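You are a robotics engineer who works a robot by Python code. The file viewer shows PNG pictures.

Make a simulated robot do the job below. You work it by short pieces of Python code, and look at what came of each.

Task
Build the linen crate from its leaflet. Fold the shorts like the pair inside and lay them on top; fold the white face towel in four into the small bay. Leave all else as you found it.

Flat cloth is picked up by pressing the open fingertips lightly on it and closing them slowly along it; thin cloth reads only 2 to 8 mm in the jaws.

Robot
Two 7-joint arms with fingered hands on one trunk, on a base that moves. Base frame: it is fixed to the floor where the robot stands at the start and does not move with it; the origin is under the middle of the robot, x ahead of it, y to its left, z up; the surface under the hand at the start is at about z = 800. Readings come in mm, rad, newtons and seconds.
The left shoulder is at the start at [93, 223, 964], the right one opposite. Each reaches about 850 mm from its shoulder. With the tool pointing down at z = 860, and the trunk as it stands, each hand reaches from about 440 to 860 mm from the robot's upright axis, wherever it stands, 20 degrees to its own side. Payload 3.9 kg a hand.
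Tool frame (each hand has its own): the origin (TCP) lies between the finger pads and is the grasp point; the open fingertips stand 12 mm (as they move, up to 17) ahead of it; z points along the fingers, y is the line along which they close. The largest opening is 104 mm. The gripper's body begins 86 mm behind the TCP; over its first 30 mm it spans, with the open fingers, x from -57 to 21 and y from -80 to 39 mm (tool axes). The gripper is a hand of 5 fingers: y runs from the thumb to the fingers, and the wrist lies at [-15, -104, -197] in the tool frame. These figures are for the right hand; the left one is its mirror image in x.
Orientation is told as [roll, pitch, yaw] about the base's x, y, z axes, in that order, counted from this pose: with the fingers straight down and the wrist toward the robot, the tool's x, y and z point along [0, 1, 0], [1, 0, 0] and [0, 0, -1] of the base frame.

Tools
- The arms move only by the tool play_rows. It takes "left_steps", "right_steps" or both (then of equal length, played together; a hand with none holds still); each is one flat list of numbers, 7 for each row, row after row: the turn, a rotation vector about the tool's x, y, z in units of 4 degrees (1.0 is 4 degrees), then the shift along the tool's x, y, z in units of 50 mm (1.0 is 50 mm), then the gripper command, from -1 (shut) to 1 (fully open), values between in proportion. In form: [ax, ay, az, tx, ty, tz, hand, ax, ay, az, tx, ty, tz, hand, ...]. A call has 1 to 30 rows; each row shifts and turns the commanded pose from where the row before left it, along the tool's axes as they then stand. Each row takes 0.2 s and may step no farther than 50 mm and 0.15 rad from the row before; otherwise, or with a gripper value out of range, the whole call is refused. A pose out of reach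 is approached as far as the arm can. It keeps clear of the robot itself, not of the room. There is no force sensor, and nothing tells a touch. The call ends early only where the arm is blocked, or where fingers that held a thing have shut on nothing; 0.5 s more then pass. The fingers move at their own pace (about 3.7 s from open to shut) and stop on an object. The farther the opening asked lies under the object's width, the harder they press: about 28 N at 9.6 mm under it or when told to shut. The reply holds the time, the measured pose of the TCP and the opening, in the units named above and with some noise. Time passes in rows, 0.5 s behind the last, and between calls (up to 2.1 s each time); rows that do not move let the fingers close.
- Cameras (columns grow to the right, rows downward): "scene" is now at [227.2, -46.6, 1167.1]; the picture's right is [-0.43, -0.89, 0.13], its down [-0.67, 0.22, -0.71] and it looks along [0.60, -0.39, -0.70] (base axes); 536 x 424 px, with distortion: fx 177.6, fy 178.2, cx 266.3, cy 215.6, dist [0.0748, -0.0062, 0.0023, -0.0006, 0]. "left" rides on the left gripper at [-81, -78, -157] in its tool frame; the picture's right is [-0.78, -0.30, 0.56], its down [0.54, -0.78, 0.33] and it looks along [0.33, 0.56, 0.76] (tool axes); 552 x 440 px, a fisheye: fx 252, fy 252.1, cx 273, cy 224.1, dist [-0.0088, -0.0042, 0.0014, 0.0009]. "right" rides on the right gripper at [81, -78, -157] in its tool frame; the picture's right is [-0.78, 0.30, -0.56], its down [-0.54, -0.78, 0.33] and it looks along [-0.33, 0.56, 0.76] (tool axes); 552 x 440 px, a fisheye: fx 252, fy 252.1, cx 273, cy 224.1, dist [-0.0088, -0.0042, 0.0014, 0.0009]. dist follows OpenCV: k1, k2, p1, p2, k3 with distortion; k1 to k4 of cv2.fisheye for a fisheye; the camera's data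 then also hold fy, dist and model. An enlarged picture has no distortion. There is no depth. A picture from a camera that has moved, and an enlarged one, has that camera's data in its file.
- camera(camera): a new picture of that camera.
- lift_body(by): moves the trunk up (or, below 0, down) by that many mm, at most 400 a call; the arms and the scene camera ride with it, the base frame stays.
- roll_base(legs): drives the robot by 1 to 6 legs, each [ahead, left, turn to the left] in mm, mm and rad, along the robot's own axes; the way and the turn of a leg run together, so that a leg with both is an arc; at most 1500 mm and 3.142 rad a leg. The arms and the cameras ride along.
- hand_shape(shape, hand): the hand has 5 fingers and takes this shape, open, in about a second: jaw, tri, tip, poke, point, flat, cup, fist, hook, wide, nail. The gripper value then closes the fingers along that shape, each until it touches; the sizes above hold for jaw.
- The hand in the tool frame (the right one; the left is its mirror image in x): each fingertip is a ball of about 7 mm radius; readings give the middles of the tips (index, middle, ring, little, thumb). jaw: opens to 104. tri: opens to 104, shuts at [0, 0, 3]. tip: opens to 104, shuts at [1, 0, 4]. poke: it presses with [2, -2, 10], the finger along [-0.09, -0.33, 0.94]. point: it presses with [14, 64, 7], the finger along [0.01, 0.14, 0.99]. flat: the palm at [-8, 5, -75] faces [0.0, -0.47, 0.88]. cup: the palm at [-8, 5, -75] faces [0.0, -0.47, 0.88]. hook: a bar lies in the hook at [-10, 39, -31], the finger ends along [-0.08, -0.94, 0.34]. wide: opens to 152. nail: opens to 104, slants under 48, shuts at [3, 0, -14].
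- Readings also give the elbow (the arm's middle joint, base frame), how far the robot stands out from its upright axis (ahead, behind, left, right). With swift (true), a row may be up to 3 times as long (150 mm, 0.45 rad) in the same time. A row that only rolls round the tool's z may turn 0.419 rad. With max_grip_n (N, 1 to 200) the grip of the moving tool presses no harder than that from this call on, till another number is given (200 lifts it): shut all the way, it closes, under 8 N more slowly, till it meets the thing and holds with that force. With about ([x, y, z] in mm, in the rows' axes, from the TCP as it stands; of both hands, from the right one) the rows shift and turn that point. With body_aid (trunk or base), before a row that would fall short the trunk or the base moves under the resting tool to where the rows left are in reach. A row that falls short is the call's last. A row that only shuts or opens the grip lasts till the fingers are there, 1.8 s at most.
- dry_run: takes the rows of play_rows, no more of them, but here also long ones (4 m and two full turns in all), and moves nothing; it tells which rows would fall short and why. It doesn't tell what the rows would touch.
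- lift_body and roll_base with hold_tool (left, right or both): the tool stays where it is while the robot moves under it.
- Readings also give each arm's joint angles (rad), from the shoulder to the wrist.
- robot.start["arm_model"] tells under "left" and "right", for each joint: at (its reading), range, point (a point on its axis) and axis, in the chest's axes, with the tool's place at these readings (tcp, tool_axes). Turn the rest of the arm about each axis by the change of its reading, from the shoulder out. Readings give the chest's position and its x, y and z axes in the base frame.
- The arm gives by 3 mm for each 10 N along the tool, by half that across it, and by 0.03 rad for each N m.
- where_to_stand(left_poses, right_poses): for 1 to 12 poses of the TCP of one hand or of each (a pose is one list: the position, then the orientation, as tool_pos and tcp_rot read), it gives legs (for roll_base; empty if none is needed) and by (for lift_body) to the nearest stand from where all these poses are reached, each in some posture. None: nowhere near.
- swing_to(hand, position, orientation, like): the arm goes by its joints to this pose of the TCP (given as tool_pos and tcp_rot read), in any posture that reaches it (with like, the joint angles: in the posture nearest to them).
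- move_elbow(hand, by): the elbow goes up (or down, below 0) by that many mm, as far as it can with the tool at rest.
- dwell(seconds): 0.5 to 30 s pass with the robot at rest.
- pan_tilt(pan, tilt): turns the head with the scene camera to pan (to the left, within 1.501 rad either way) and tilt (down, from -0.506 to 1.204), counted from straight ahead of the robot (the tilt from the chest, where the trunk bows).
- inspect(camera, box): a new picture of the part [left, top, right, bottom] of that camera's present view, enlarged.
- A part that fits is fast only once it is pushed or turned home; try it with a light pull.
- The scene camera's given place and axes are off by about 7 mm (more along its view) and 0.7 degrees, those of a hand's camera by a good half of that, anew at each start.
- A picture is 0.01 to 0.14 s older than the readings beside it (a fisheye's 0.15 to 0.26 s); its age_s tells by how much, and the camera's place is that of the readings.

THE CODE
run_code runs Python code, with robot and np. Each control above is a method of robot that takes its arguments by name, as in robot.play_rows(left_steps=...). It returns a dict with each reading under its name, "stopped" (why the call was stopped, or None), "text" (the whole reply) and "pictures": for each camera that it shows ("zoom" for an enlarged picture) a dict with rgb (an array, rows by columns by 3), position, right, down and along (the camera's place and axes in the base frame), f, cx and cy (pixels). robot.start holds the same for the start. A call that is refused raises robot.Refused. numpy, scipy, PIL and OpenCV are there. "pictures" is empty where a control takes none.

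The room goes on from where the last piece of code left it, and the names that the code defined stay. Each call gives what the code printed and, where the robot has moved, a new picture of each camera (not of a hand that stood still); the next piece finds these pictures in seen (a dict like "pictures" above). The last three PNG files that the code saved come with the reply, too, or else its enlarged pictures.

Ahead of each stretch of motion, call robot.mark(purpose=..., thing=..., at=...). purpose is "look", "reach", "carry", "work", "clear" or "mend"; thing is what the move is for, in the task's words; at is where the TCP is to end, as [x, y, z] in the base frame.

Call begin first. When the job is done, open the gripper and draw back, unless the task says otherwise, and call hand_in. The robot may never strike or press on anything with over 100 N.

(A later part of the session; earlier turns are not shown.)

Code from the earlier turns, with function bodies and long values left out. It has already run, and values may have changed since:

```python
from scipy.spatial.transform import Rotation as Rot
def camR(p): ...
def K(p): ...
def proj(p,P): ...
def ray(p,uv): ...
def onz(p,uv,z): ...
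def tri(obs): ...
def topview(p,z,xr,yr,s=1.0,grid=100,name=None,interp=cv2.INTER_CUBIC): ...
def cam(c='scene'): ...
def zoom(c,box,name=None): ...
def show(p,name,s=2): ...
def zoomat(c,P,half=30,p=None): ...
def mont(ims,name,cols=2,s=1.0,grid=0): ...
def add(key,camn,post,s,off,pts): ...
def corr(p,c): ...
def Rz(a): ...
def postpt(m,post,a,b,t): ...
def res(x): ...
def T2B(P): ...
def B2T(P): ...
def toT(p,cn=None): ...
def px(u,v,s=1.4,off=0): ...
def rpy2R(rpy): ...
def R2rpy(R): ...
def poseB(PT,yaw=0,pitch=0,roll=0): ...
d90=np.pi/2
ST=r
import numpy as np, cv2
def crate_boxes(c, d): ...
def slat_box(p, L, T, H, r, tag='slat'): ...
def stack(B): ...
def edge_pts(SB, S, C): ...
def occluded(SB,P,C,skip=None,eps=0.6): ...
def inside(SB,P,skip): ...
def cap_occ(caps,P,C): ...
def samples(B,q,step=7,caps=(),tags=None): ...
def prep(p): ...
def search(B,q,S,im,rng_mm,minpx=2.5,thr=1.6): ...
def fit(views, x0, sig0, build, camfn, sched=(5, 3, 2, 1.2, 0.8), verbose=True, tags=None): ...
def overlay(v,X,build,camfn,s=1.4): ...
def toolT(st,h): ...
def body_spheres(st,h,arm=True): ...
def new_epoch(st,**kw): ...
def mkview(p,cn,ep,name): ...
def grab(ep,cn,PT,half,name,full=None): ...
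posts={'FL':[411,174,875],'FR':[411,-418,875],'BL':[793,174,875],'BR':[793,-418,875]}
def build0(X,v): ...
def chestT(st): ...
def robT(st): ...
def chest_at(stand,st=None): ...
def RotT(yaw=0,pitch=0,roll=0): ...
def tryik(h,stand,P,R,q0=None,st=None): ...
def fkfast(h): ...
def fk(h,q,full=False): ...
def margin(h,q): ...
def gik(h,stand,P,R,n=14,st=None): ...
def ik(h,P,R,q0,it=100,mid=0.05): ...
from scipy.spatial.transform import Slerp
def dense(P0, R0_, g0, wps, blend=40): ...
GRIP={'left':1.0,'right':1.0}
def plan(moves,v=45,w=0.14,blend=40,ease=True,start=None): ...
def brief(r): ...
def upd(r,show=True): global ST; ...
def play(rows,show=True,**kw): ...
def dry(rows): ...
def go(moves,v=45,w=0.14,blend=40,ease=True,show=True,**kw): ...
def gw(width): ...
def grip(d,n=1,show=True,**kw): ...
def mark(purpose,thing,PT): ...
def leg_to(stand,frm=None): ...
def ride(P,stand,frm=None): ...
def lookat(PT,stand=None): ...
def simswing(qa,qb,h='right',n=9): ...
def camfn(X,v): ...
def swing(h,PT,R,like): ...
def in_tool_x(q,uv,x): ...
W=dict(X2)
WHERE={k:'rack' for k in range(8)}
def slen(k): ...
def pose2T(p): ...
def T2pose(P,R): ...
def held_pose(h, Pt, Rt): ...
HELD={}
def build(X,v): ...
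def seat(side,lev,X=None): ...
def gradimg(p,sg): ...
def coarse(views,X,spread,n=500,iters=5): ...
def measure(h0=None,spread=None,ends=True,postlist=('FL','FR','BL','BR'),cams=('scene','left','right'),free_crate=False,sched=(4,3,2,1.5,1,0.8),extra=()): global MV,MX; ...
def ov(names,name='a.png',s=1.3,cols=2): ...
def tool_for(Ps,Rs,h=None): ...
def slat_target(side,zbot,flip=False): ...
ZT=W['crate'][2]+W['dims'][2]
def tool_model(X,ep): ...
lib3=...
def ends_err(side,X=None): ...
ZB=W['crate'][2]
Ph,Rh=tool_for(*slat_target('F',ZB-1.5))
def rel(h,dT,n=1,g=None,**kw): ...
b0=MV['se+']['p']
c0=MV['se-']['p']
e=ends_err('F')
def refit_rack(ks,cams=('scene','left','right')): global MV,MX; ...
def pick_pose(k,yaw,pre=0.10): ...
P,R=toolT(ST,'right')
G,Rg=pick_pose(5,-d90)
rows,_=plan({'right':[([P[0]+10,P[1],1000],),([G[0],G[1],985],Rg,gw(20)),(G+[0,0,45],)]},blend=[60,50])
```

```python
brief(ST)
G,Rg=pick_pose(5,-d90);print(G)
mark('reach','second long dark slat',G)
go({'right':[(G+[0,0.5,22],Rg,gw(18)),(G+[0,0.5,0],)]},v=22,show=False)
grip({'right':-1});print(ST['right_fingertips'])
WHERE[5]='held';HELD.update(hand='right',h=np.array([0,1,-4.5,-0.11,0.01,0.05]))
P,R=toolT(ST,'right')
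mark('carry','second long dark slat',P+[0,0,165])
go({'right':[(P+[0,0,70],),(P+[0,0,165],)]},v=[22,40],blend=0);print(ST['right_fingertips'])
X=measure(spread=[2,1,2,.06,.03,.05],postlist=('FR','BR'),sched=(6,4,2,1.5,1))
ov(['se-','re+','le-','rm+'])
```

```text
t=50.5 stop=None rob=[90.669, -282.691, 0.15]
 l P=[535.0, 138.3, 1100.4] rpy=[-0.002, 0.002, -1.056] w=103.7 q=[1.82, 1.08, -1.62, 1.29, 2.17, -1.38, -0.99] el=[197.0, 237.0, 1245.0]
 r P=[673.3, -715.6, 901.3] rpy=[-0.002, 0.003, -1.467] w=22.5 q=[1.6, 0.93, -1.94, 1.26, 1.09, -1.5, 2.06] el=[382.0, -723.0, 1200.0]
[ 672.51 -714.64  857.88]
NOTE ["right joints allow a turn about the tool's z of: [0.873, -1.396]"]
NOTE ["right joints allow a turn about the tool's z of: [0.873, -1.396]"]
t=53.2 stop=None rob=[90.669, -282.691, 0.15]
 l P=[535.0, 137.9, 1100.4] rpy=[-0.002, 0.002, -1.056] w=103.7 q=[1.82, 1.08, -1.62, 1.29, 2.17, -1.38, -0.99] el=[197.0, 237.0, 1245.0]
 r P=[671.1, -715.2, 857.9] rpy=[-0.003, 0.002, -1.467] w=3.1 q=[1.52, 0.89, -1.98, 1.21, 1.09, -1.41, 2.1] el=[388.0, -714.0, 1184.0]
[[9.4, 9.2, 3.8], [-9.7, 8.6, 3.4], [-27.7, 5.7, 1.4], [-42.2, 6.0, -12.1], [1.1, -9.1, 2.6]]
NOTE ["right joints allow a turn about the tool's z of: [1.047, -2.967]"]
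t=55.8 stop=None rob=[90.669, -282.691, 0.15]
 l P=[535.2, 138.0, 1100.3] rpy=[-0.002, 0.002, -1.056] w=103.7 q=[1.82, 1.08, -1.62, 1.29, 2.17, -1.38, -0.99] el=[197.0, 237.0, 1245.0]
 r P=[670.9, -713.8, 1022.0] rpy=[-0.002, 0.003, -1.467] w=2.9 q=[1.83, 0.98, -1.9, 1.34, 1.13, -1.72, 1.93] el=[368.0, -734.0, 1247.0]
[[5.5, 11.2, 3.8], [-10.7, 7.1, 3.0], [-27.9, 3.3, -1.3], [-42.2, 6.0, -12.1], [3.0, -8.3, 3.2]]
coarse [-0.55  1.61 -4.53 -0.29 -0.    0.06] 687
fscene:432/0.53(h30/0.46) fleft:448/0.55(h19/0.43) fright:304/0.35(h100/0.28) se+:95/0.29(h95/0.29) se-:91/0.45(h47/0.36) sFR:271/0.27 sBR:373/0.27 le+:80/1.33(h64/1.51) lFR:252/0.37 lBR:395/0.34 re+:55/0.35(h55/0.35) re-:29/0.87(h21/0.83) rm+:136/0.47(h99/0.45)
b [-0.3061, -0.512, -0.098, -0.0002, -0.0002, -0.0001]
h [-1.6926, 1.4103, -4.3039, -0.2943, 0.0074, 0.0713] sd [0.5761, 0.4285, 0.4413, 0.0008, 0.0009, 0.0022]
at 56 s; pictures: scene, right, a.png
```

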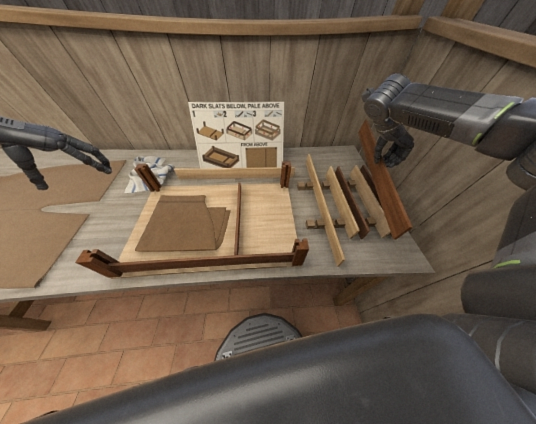

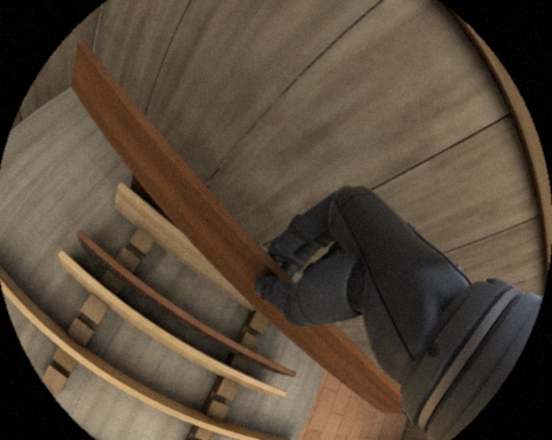

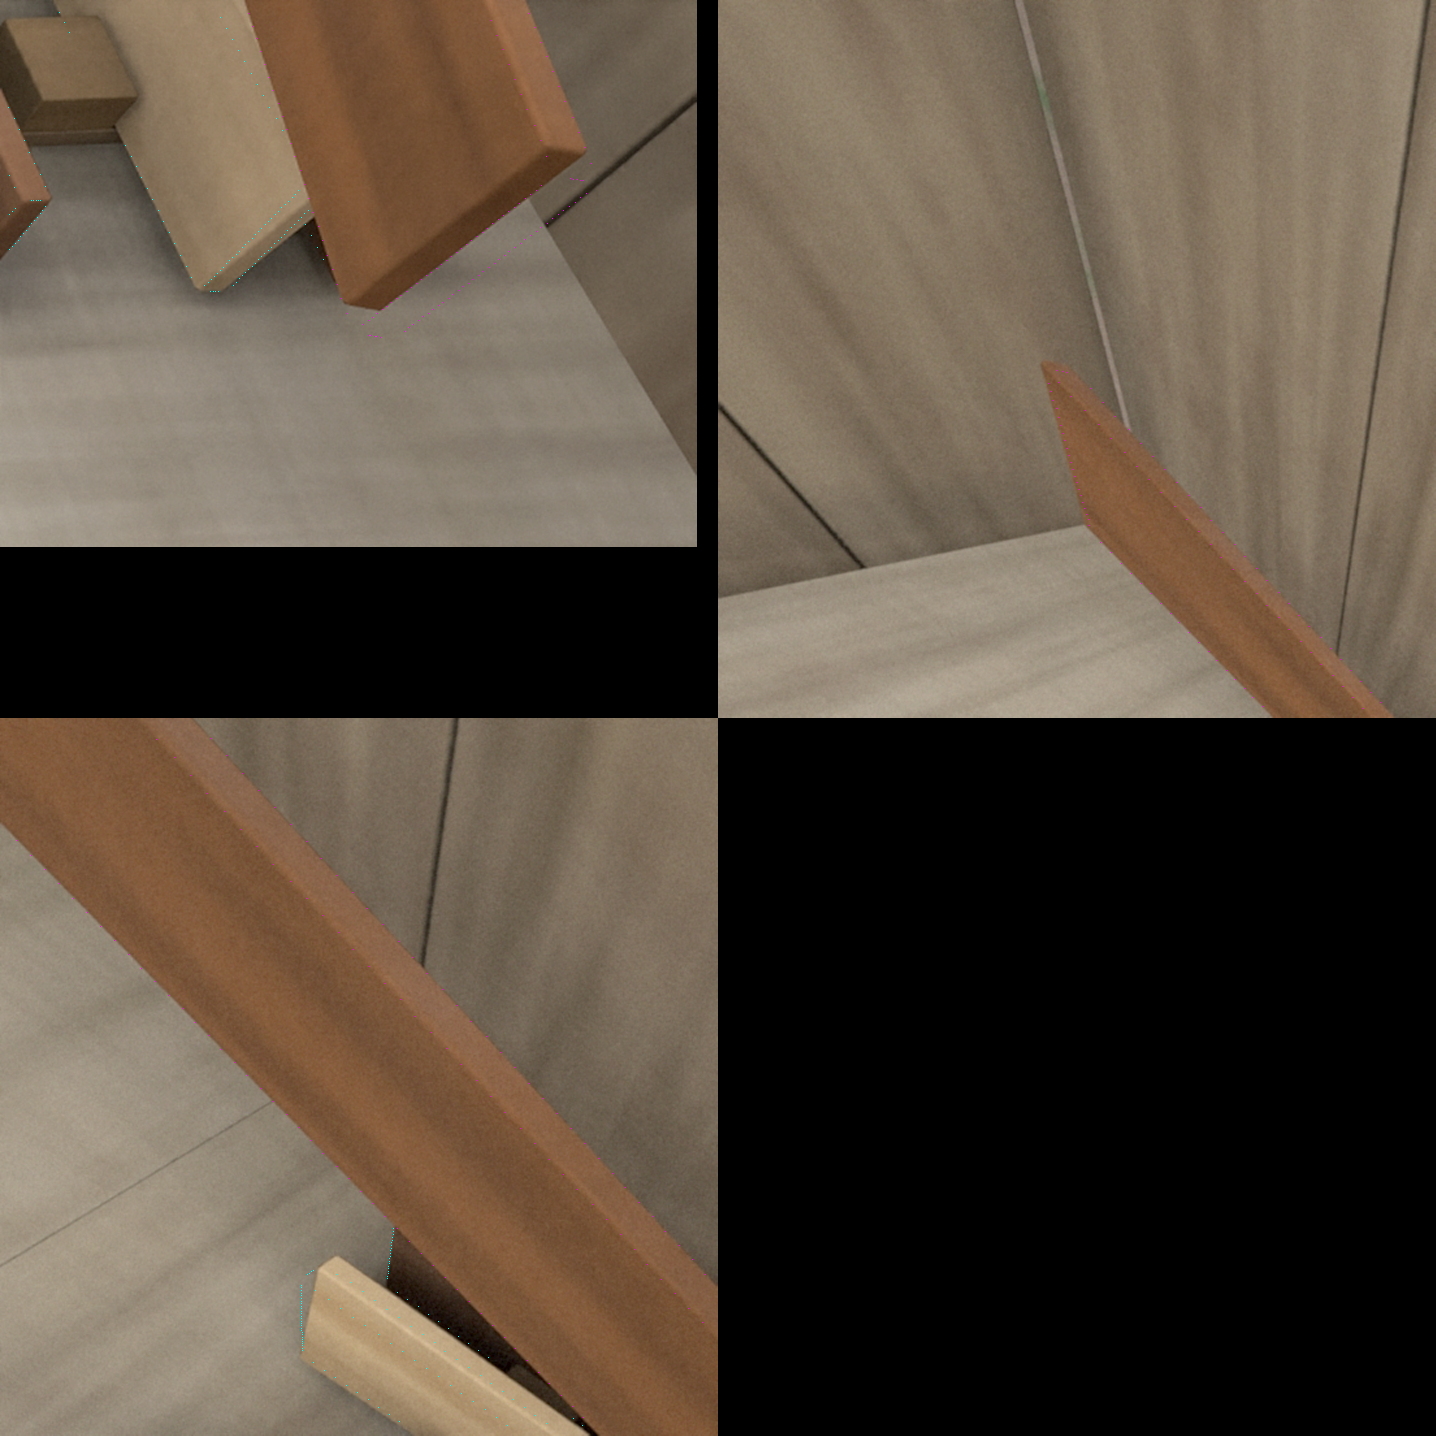

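```python
def scan_dx(V,X,rng_=14):
    k=[k for k in WHERE if WHERE[k]=='held'][0];s=X['sl'];hf=np.array([[slen(k)/2,s[2]/2,s[3]/2]])
    P,R=held_pose(X['h'],*tool_model(X,V[0]['ep']));D=[]
    for v in V:
        q=camfn(X,v);S=samples(build(X,v),q,step=3,caps=v['caps'],tags=['held']);m=S[1]!=0
        if m.any(): S=[a[m] for a in S];S[0]=S[0]*0;D.append((q,S,gradimg(v['p'],1.2)))
    ds=np.arange(-rng_,rng_+.01,0.25);sc=[]
    for d in ds:
        SB=((P+R[:,0]*d)[None],R[None],hf,np.array([s[4]]));t=0
        for q,S,(gx,gy) in D:
            E,e=edge_pts(SB,S,q['position'])[:2];uv=proj(q,E);du=proj(q,E+e)-uv;du/=np.linalg.norm(du,axis=1,keepdims=True)+1e-9
            i=np.clip(np.round(uv[:,1]).astype(int),0,gx.shape[0]-1);j=np.clip(np.round(uv[:,0]).astype(int),0,gx.shape[1]-1)
            a=np.linalg.norm(-gx[i,j]*du[:,1:2]+gy[i,j]*du[:,0:1],axis=1);b=np.linalg.norm(gx[i,j]*du[:,0:1]+gy[i,j]*du[:,1:2],axis=1)
            t+=np.sqrt(np.clip(a-2*b,0,40)).sum()
        sc.append(t)
    d=ds[int(np.argmax(sc))];h=X['h'].copy();h[:3]+=Rot.from_euler('ZYX',h[3:6]).as_matrix()[:,0]*d
    return h,d
lib3=lib3.replace("    X,SD=fit(V,X,S,build,camfn,sched=sched)\n","""    X0_=dict(X);X,SD=fit(V,X,S,build,camfn,sched=sched,verbose=False)
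    if hk:
        X0_['h'],d=scan_dx(V,X,DXR[0]);print('dx',d)
        X,SD=fit(V,X0_,S,build,camfn,sched=(2,1.5,1,0.8))
""").replace("n=500,iters=5","n=300,iters=5")
DXR=[14];exec(lib3)
HELD['h'],d=scan_dx(list(MV.values()),MX);print(d,HELD['h'])
SB_=(170,-150,0.1);now=robT(ST)
h=HELD['h'].copy();h[3]=-0.25
Ph,Rh=tool_for(*slat_target('B',ZT+28),h=h)
Pn=ride(Ph,now,SB_);Rn=Rz(now[2]-SB_[2])@Rh
mark('carry','second long dark slat',Ph)
rows,_=plan({'right':[(Pn,Rn)]},v=42,w=0.12);dry(rows);r=play(rows)
if not r['stopped']:
    upd(robot.roll_base(legs=[leg_to(SB_)]))
    print(ST['right_fingertips'])
    X=measure(spread=[1,1,1,.06,.02,.03],sched=(6,4,2,1.5));ends_err('B')
    print(list(MV));ov(['se-','se+','re+','le+'])
```

```text
0.25 [-1.45  1.34 -4.31 -0.29  0.01  0.07]
DRY 16 every row is in reach
right fingertips at the last pose, as now bent (base frame): [[605.0, -448.0, 1010.0], [600.0, -464.0, 1011.0], [595.0, -481.0, 1015.0], [596.0, -496.0, 1027.0], [586.0, -449.0, 1011.0]]
NOTE ["right joints allow a turn about the tool's z of: [1.396, -1.396]"]
t=59.6 stop=None rob=[90.669, -282.691, 0.15]
 l P=[535.1, 139.2, 1099.8] rpy=[-0.002, 0.0, -1.056] w=103.7 q=[1.82, 1.08, -1.62, 1.3, 2.17, -1.38, -0.99] el=[197.0, 238.0, 1245.0]
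 r P=[714.0, -218.2, 1013.5] rpy=[-0.018, -0.075, 0.296] w=2.1 q=[1.73, 0.29, -1.8, 1.32, 1.1, -1.01, 1.08] el=[462.0, -532.0, 1246.0]
t=61.6 stop=None rob=[163.705, -151.602, 0.097]
 l P=[634.2, 249.0, 1100.4] rpy=[-0.002, 0.0, -1.108] w=103.7 q=[1.82, 1.08, -1.62, 1.3, 2.17, -1.38, -0.98] el=[301.0, 365.0, 1245.0]
 r P=[794.7, -116.9, 1013.7] rpy=[-0.012, -0.073, 0.244] w=2.1 q=[1.73, 0.29, -1.8, 1.32, 1.11, -1.01, 1.08] el=[526.0, -418.0, 1245.0]
[[9.4, 8.9, 3.4], [-9.5, 7.1, 2.6], [-26.3, 6.0, -1.4], [-42.6, 4.0, -13.0], [-2.0, -10.9, 2.8]]
coarse [-2.5   3.62 -4.45 -0.31  0.04  0.09] 360
dx 0.0
fscene:363/0.54(h31/0.95) fleft:472/0.58(h30/1.07) fright:241/0.89(h77/1.07) se+:65/0.73(h30/1.35) se-:251/0.25(h3/2.66) sFL:254/0.32 sFR:278/0.33 sBL:197/0.19(h2/0.94) sBR:350/0.23(h1/2.10) le+:197/0.23(h5/2.48) le-:283/0.46(h44/0.99) lFL:340/0.50(h22/1.11) lFR:188/0.33 lBL:277/0.31(h3/1.51) lBR:349/0.41(h52/1.01) re+:55/0.75(h28/1.29) re-:117/0.52(h12/0.93) rm+:72/1.07(h54/0.74) rBL:89/0.60(h36/1.38) rBR:126/0.56(h14/1.07)
b [0.4016, 1.691, -0.6423, -0.001, 0.0005, 0.0003]
h [-3.0726, 2.1128, -7.3941, -0.3095, 0.0357, 0.1329] sd [0.5606, 0.4624, 0.4187, 0.0011, 0.0014, 0.0043]
ends (along, across, above post top): [[0.01, -19.86, 16.23], [1.56, 19.6, 30.98]] roll -0.0618
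['fscene', 'fleft', 'fright', 'se+', 'se-', 'sFL', 'sFR', 'sBL', 'sBR', 'le+', 'le-', 'lFL', 'lFR', 'lBL', 'lBR', 're+', 're-', 'rm+', 'rBL', 'rBR']
at 62 s; pictures: scene, right, left, a.png
```

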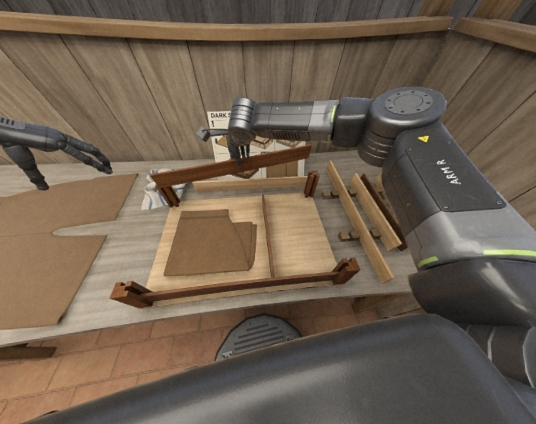

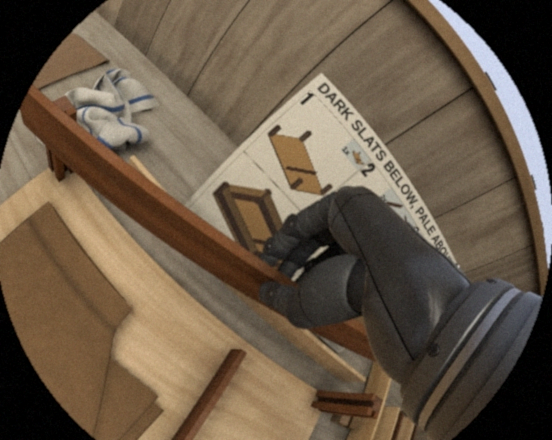

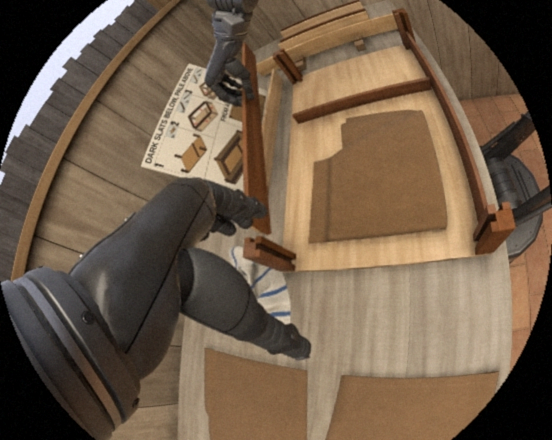

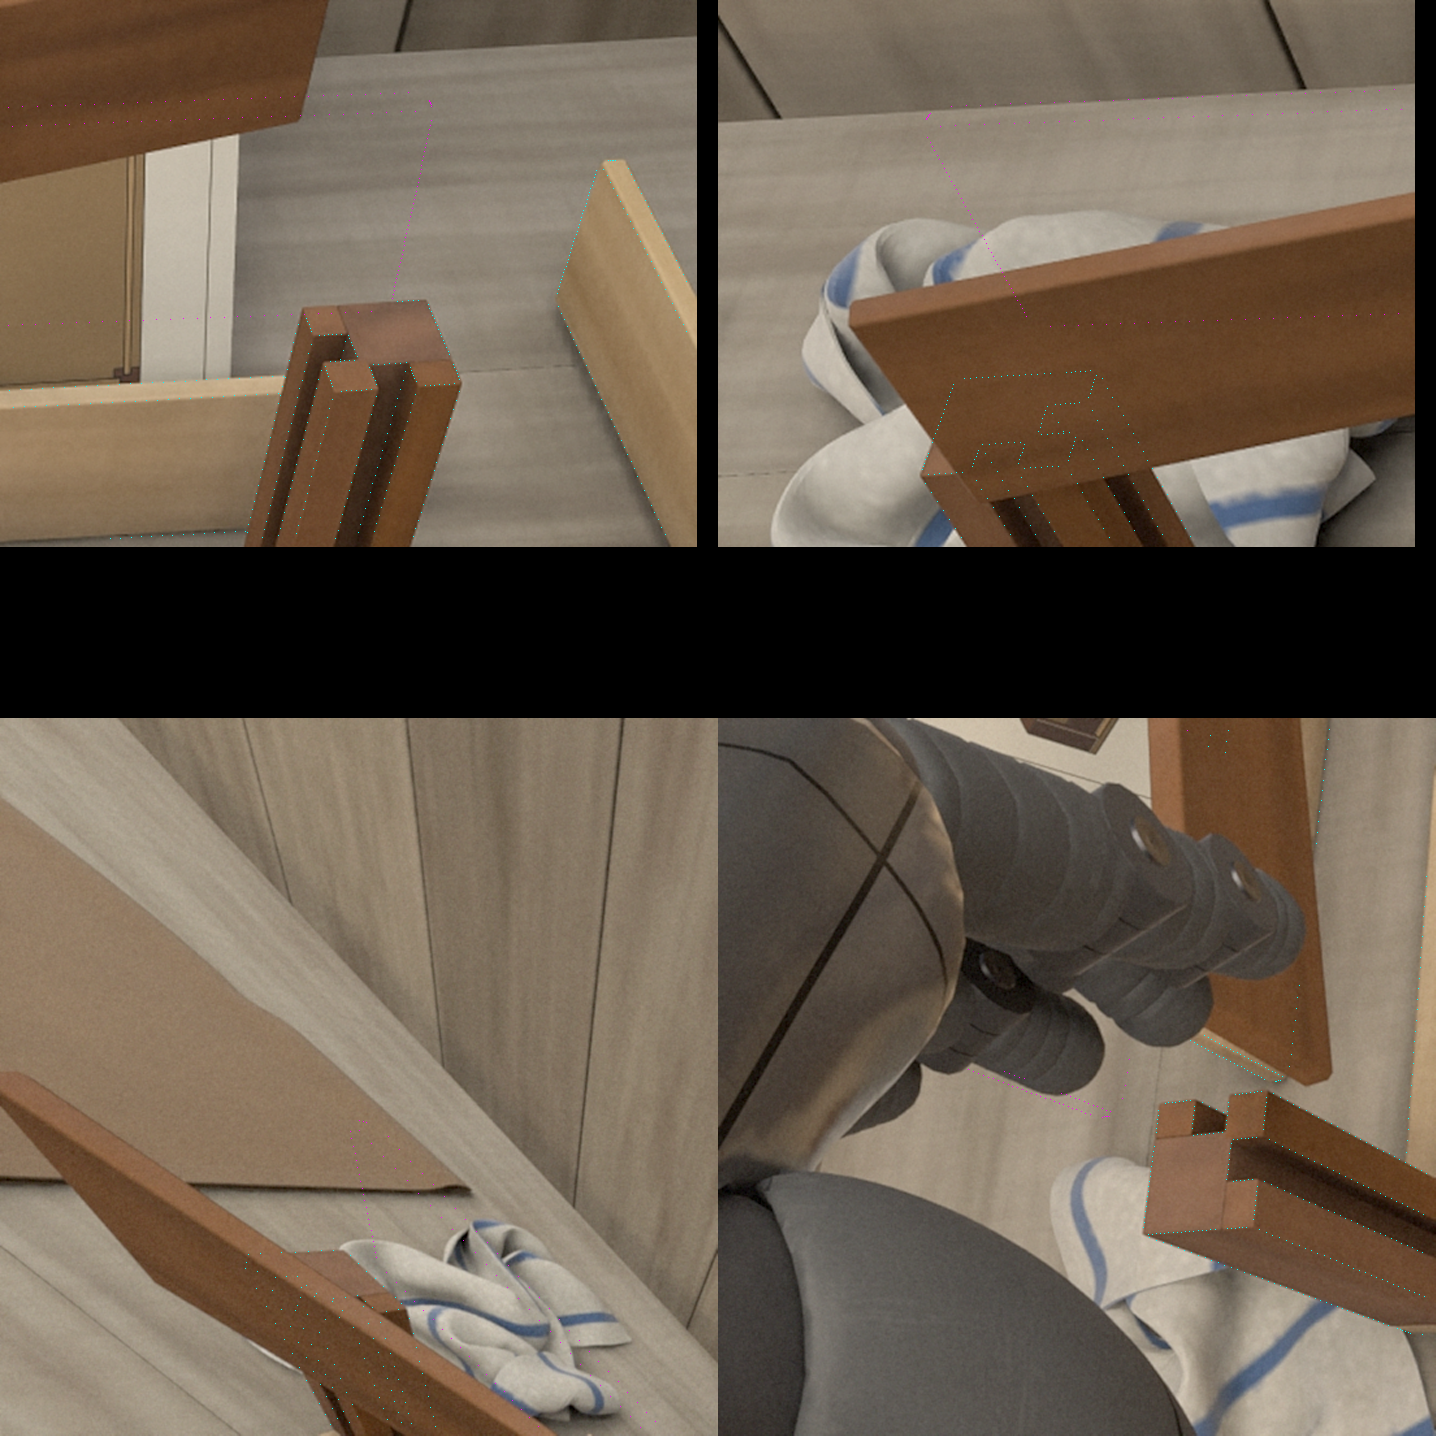

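```python
lib3=lib3.replace("C=h+rng.normal(size=(n,6))*sp;C[0]=h;","""C=h+rng.normal(size=(n,6))*sp;C[0]=h
        if it==0 and spread[3]>=.05:
            C=np.array([[h[0],1.2,-4.5,y,p,0.055] for y in np.arange(-.4,.12,.007) for p in np.arange(-.05,.07,.012)]);sp=np.array([2,1,2,.012,.016,.05])
        """)
exec(lib3)
X=measure(h0=[0,1.2,-4.5,-0.1,0.01,0.055],spread=[1,1,1,.06,.02,.03],sched=(6,4,2,1.5));ends_err('B')
ov(['se-','se+','re+','le-'])
```

```text
coarse [-1.51  1.43 -4.38 -0.05  0.02 -0.01] 974
dx 0.0
fscene:352/0.52(h32/0.52) fleft:480/0.57(h34/0.64) fright:224/0.35(h68/0.28) se+:229/0.20(h91/0.31) se-:105/0.31(h45/0.17) sFL:250/0.32 sFR:279/0.33 sBL:263/0.18(h71/0.33) sBR:366/0.24 le+:272/0.30(h19/0.23) le-:246/0.28(h31/0.06) lFL:352/0.50(h20/0.39) lFR:191/0.36 lBL:276/0.26(h5/0.04) lBR:400/0.29(h41/0.16) re+:91/0.34(h48/0.33) rm+:166/0.37(h81/0.32) rBL:98/0.34(h51/0.28) rBR:154/0.43
b [0.8308, 1.7768, -0.6149, -0.0009, 0.0003, 0.0012]
h [-2.454, 1.8049, -4.3637, -0.0534, 0.0167, 0.0017] sd [0.4483, 0.4177, 0.3719, 0.0009, 0.0009, 0.002]
ends (along, across, above post top): [[-3.05, 47.33, 19.42], [7.29, -59.97, 34.06]] roll 0.0748
at 62 s; pictures: a.png
```

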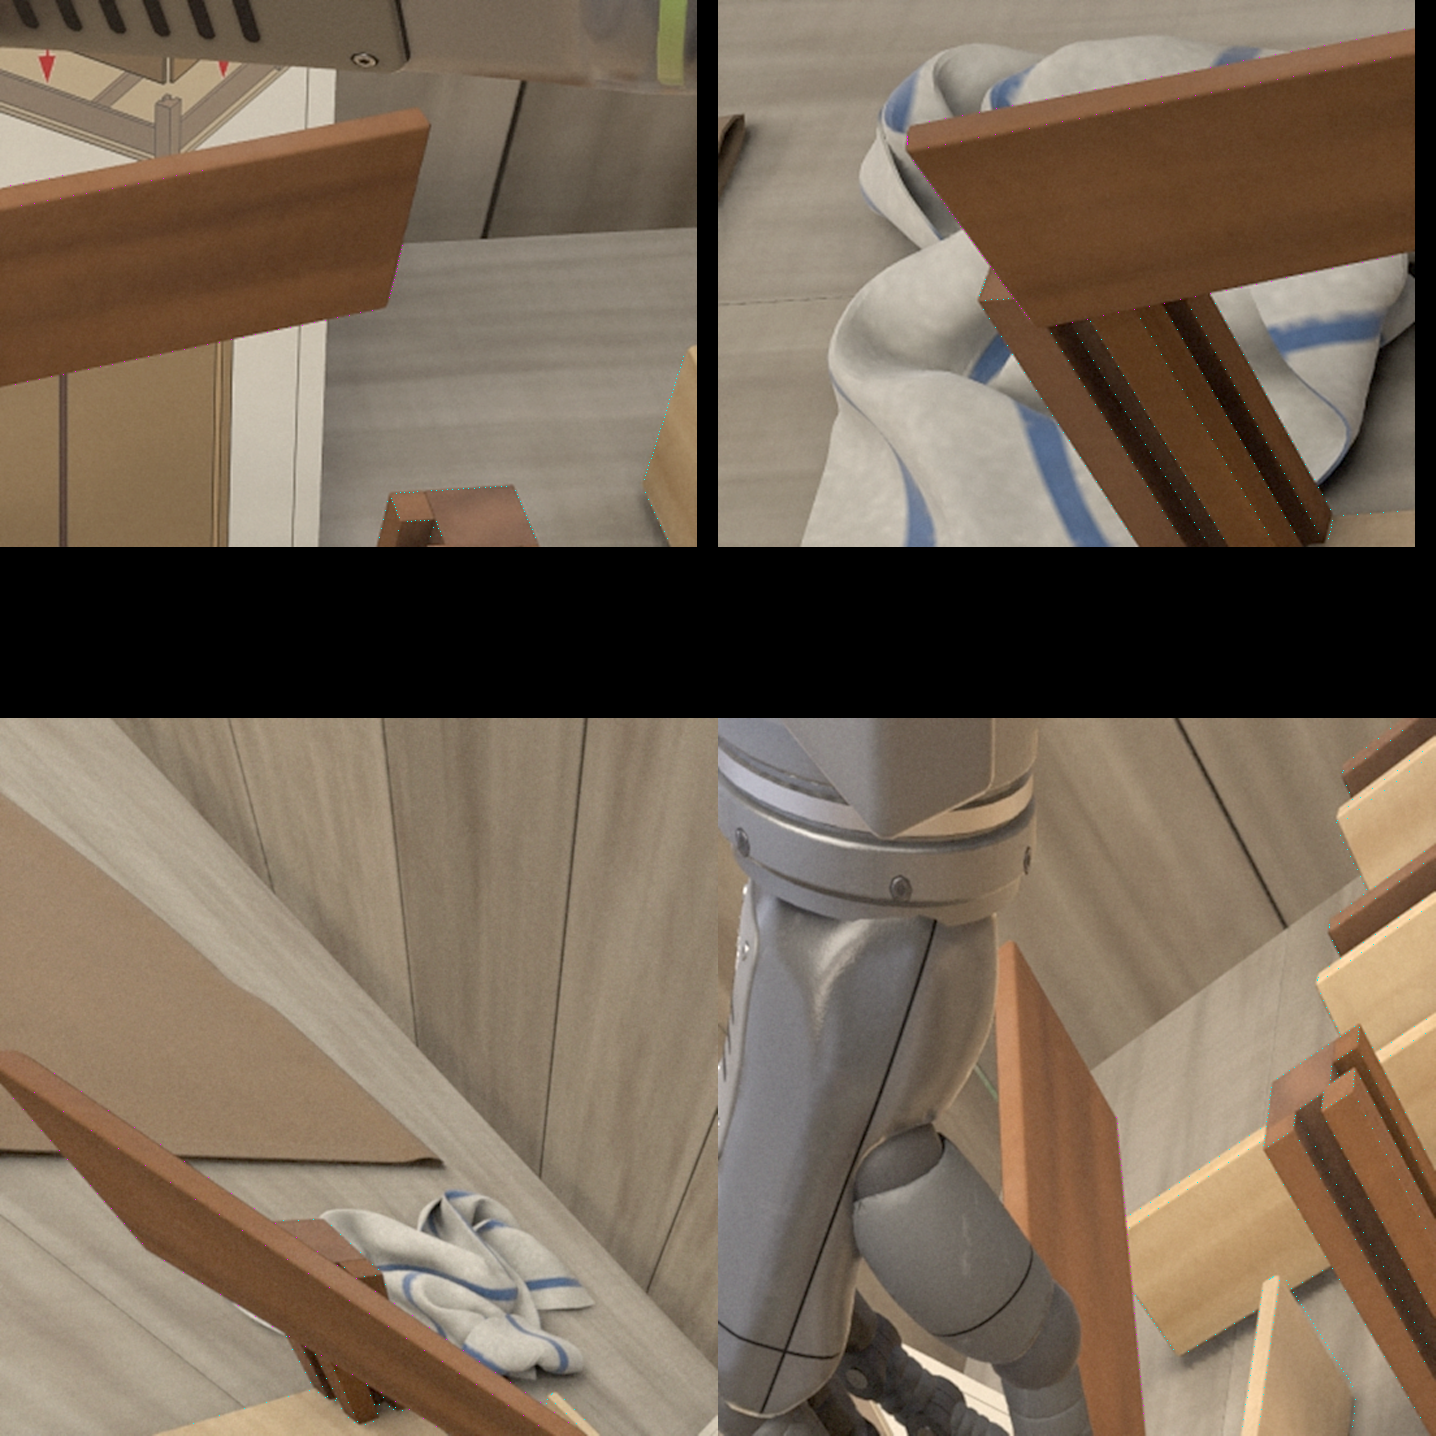

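```python
def hover(side,z,thing,flip=False,v=10,w=0.04):
    Ph,Rh=tool_for(*slat_target(side,ZT+z,flip));mark('carry',thing,Ph)
    go({HELD['hand']:[(Ph,Rh)]},v=v,w=w,show=False);print(ST['time'],ST['stopped'],ST[HELD['hand']+'_fingertips'])
def meas(side,big=True):
    measure(spread=[1,1,1,.06 if big else .02,.02,.03],sched=(5,3,2,1.5));return ends_err(side)
hover('B',7,'second long dark slat');e=meas('B')
ov(['se-','se+','re+','le+'])
```

```text
NOTE ["right joints allow a turn about the tool's z of: [1.047, -1.571]"]
64.2 None [[4.6, 11.4, 4.0], [-11.1, 7.2, 3.7], [-26.7, 2.3, -0.9], [-42.6, 4.0, -13.0], [5.1, -5.5, 2.0]]
coarse [ 0.64  0.83 -3.67 -0.38 -0.04  0.13] 1336
dx -0.25
fscene:343/0.50(h36/0.59) fleft:459/0.54(h45/0.50) fright:256/0.39(h124/0.32) se+:12/2.07(h12/2.07) se-:190/0.30(h24/1.15) sFL:249/0.32 sFR:279/0.33 sBL:268/0.20 sBR:236/0.32(h27/1.24) le+:45/0.16 le-:344/0.43(h102/0.70) lFL:316/0.43(h23/0.38) lFR:189/0.30 lBL:272/0.27 lBR:300/0.54(h136/0.78) re+:101/0.22(h48/0.24) re-:120/0.32(h75/0.31) rm+:130/0.50(h80/0.35) rm-:125/0.35(h89/0.35) rBL:171/0.22(h64/0.19)
b [0.4209, 0.3263, -0.3104, -0.0002, -0.0002, 0.0019]
h [-4.4046, 1.6199, -5.3736, -0.3682, -0.0523, 0.1649] sd [0.4767, 0.4099, 0.3427, 0.0009, 0.0008, 0.0026]
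ends (along, across, above post top): [[-14.51, -83.0, 27.3], [15.02, 94.22, -11.85]] roll -0.1368
at 64 s; pictures: scene, right, a.png
```

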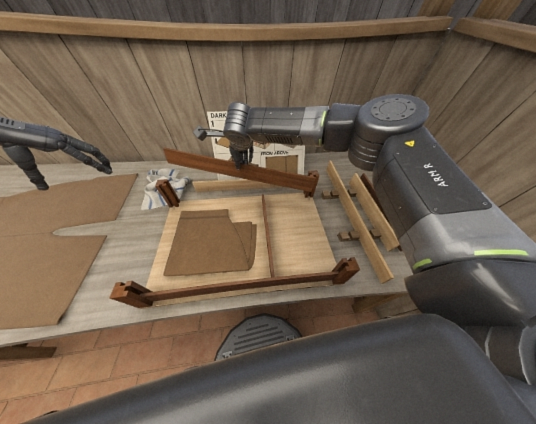

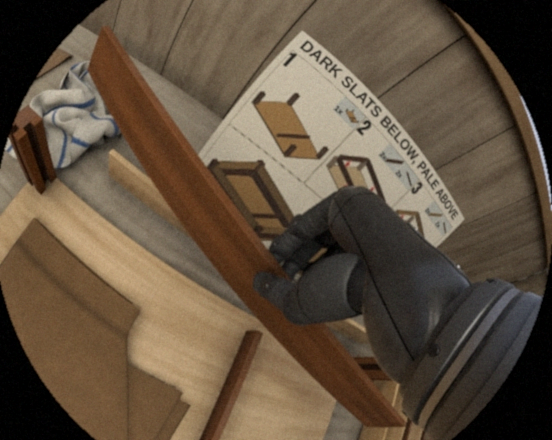

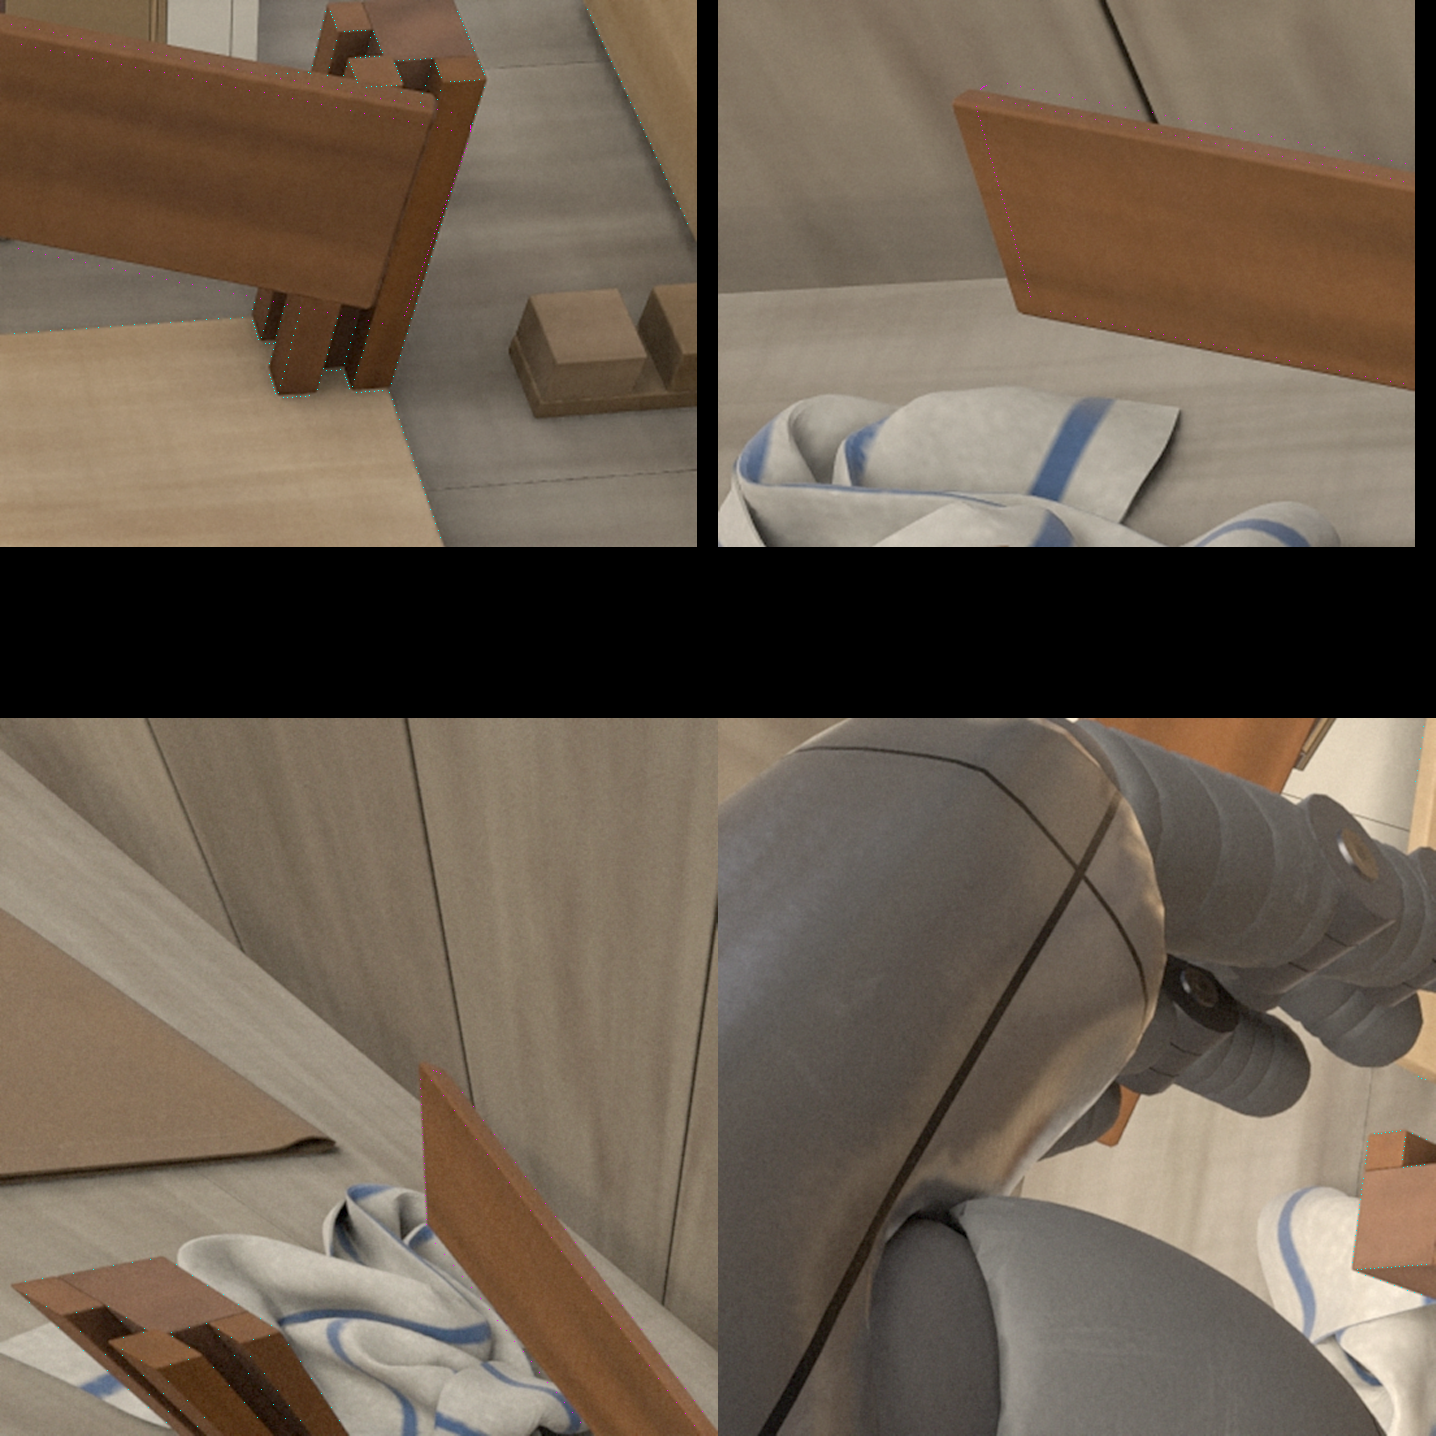

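```python
def quick_h():
    e=new_epoch(ST);v=mkview(cam(HELD['hand']),HELD['hand'],e,'f');X={k:x for k,x in W.items() if not(k[0] in 'bd' and k!='dims')};X['h']=HELD['h'].copy()
    k=[k for k in WHERE if WHERE[k]=='held'][0];s=X['sl'];hf=np.array([[slen(k)/2,s[2]/2,s[3]/2]]);Pt,Rt=toolT(ST,HELD['hand']);q=camfn(X,v);gx,gy=gradimg(v['p'],1.2)
    t=np.linspace(.12,.95,40)*(1 if HELD['hand']=='right' else -1);S=[np.zeros(120,int),np.zeros(120,int),np.repeat([1.,1,-1],40),np.repeat([-1.,1,1],40),np.tile(t,3)];best=[]
    for y in np.arange(-.5,.3,.006):
        for p in np.arange(-.1,.1,.012):
            for ro in(0,.05,.1,.15):
                P,R=held_pose(np.array([0,1.3,-4.5,y,p,ro]),Pt,Rt);E,e_=edge_pts((P[None],R[None],hf,np.array([s[4]])),S,q['position'])[:2];uv=proj(q,E);du=proj(q,E+e_)-uv;du/=np.linalg.norm(du,axis=1,keepdims=True)
                i=np.clip(np.round(uv[:,1]).astype(int),0,439);j=np.clip(np.round(uv[:,0]).astype(int),0,551)
                a=np.linalg.norm(-gx[i,j]*du[:,1:2]+gy[i,j]*du[:,0:1],axis=1);b=np.linalg.norm(gx[i,j]*du[:,0:1]+gy[i,j]*du[:,1:2],axis=1)
                best.append((np.sqrt(np.clip(a-2*b,0,40)).sum(),y,p,ro))
    return np.round(max(best),3)
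P,R=toolT(ST,'right');mark('mend','second long dark slat',P+[0,0,28])
rel('right',[0,0,28],2,max_grip_n=200,show=False);print(ST['time'],ST['right_width'],ST['right_fingertips'],quick_h())
for i in range(6):
    r=upd(robot.dwell(seconds=0.5),False);print(r['time'],r['right_width'],r['right_fingertips'],quick_h())
```

```text
NOTE ["right joints allow a turn about the tool's z of: [1.047, -1.571]"]
65.3 2.1 [[5.1, 9.3, 3.5], [-11.1, 7.2, 3.7], [-27.0, 4.3, -0.4], [-42.6, 4.0, -13.0], [2.2, -7.6, 2.6]] [629.3   -0.25  -0.02   0.05]
65.8 2.1 [[5.1, 9.3, 3.5], [-11.1, 7.2, 3.7], [-27.0, 4.3, -0.4], [-42.6, 4.0, -13.0], [2.2, -7.6, 2.6]] [632.73  -0.27   0.01   0.05]
66.3 2.1 [[5.1, 9.3, 3.5], [-11.1, 7.2, 3.7], [-28.0, 3.3, -1.2], [-42.6, 4.0, -13.0], [2.2, -7.6, 2.6]] [629.01  -0.26  -0.     0.05]
66.8 2.1 [[5.1, 9.3, 3.5], [-11.1, 7.2, 3.7], [-28.0, 3.3, -1.2], [-42.6, 4.0, -13.0], [2.2, -7.6, 2.6]] [623.27  -0.27   0.01   0.05]
67.3 2.1 [[5.1, 9.3, 3.5], [-11.1, 7.2, 3.7], [-26.4, 2.9, -1.1], [-42.6, 4.0, -13.0], [2.2, -7.6, 2.6]] [617.81  -0.28   0.01   0.05]
67.8 2.1 [[5.1, 9.3, 3.5], [-11.1, 7.2, 3.7], [-26.4, 2.9, -1.1], [-42.6, 4.0, -13.0], [2.2, -7.6, 2.6]] [629.95  -0.27  -0.     0.05]
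68.3 2.1 [[5.1, 9.3, 3.5], [-11.1, 7.2, 3.7], [-26.4, 2.9, -1.1], [-42.6, 4.0, -13.0], [2.2, -7.6, 2.6]] [636.41  -0.28   0.01   0.05]
at 68 s; pictures: scene, right
```

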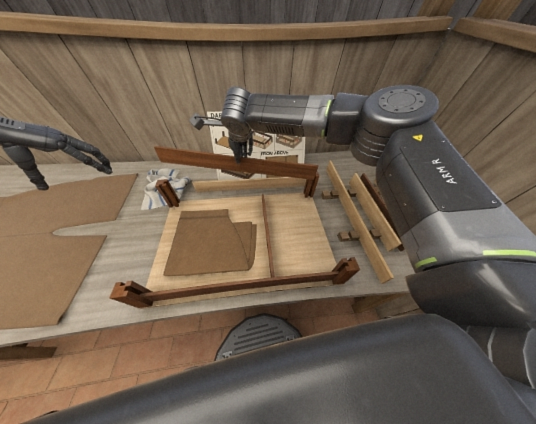

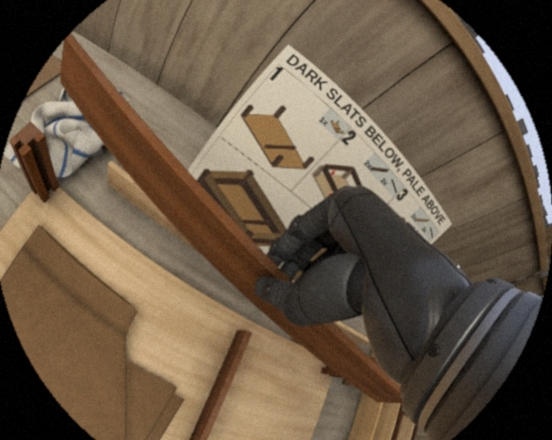

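```python
def smooth(h,P1,R1,n,g=None,**kw):
    P,R=toolT(ST,h);t=np.linspace(0,1,n+1);s=10*t**3-15*t**4+6*t**5 if n>3 else t
    Rk=Slerp([0,1],Rot.from_matrix([R,R1]))(np.clip(s,0,1));Pk=P+(np.array(P1)-P)*s[:,None]
    rows=np.array([list((Rk[i].inv()*Rk[i+1]).as_rotvec()/np.radians(4))+list(Rk[i].inv().apply(Pk[i+1]-Pk[i])/50)+[GRIP[h] if g is None else g] for i in range(n)])
    return play({h:rows},**kw)
def hover(side,z,thing,n,flip=False):
    Ph,Rh=tool_for(*slat_target(side,ZT+z,flip));mark('carry',thing,Ph)
    smooth(HELD['hand'],Ph,Rh,n,show=False);print(ST['time'],ST['stopped'],ST[HELD['hand']+'_width'],ST[HELD['hand']+'_fingertips'])
HELD['h']=np.array([0,1.3,-4.5,-0.27,0.005,0.06])
e=meas('B',False)
HELD['h'][3]=-0.27
hover('B',8,'second long dark slat',13);e=meas('B')
ov(['se-','se+','re+','le+'])
```

```text
coarse [ 0.51 -0.83 -5.82 -0.24 -0.04  0.03] 1050
dx 0.0
fscene:355/0.50(h38/0.59) fleft:454/0.59(h46/0.84) fright:235/0.30(h84/0.14) se+:98/0.34(h98/0.34) se-:343/0.35(h88/0.34) sFL:252/0.33 sFR:277/0.32 sBL:268/0.19 sBR:347/0.28(h81/0.21) le-:318/0.31(h117/0.38) lFL:318/0.47(h23/0.61) lFR:189/0.37 lBL:272/0.30 lBR:330/0.36(h131/0.33) re+:98/0.20(h57/0.14) re-:90/0.16(h9/0.18) rm+:140/0.30(h90/0.19) rBL:169/0.21(h68/0.12)
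b [-0.1691, -0.177, 0.003, -0.0003, -0.0004, 0.0004]
h [3.7154, -0.9715, -4.7661, -0.2465, -0.0392, 0.0375] sd [0.4487, 0.3971, 0.333, 0.0009, 0.0007, 0.0017]
ends (along, across, above post top): [[-0.98, -56.19, 51.5], [10.76, 54.65, 19.76]] roll -0.0256
NOTE ["right joints allow a turn about the tool's z of: [1.396, -1.396]"]
71.3 None 1.9 [[3.9, 10.1, 3.7], [-10.9, 6.9, 4.0], [-27.9, 2.5, -1.7], [-42.6, 4.0, -13.0], [-0.6, -9.5, 2.6]]
coarse [ 4.63  0.2  -2.67 -0.2  -0.01  0.  ] 996
dx 0.25
fscene:354/0.51(h34/0.59) fleft:475/0.54(h44/0.60) fright:241/0.57(h76/0.66) se+:231/0.30(h74/0.61) se-:218/0.24(h9/0.99) sFL:250/0.31 sFR:280/0.34 sBR:366/0.23 le+:266/0.25(h34/0.42) le-:351/0.32(h71/0.28) lFL:342/0.45(h25/0.30) lFR:191/0.32 lBR:424/0.27(h88/0.22) re+:107/0.54(h49/0.90) rm+:153/0.71(h90/0.97) rBR:166/0.35
b [-0.027, -0.0302, 0.1889, -0.0002, -0.0003, 0.0005]
h [4.1641, 1.8576, -0.9241, -0.1999, -0.0193, 0.0059] sd [0.4688, 0.4194, 0.3673, 0.0009, 0.0008, 0.0022]
ends (along, across, above post top): [[-0.52, 20.19, 7.84], [0.83, -18.01, 17.08]] roll 0.0331
at 71 s; pictures: scene, right, a.png
```

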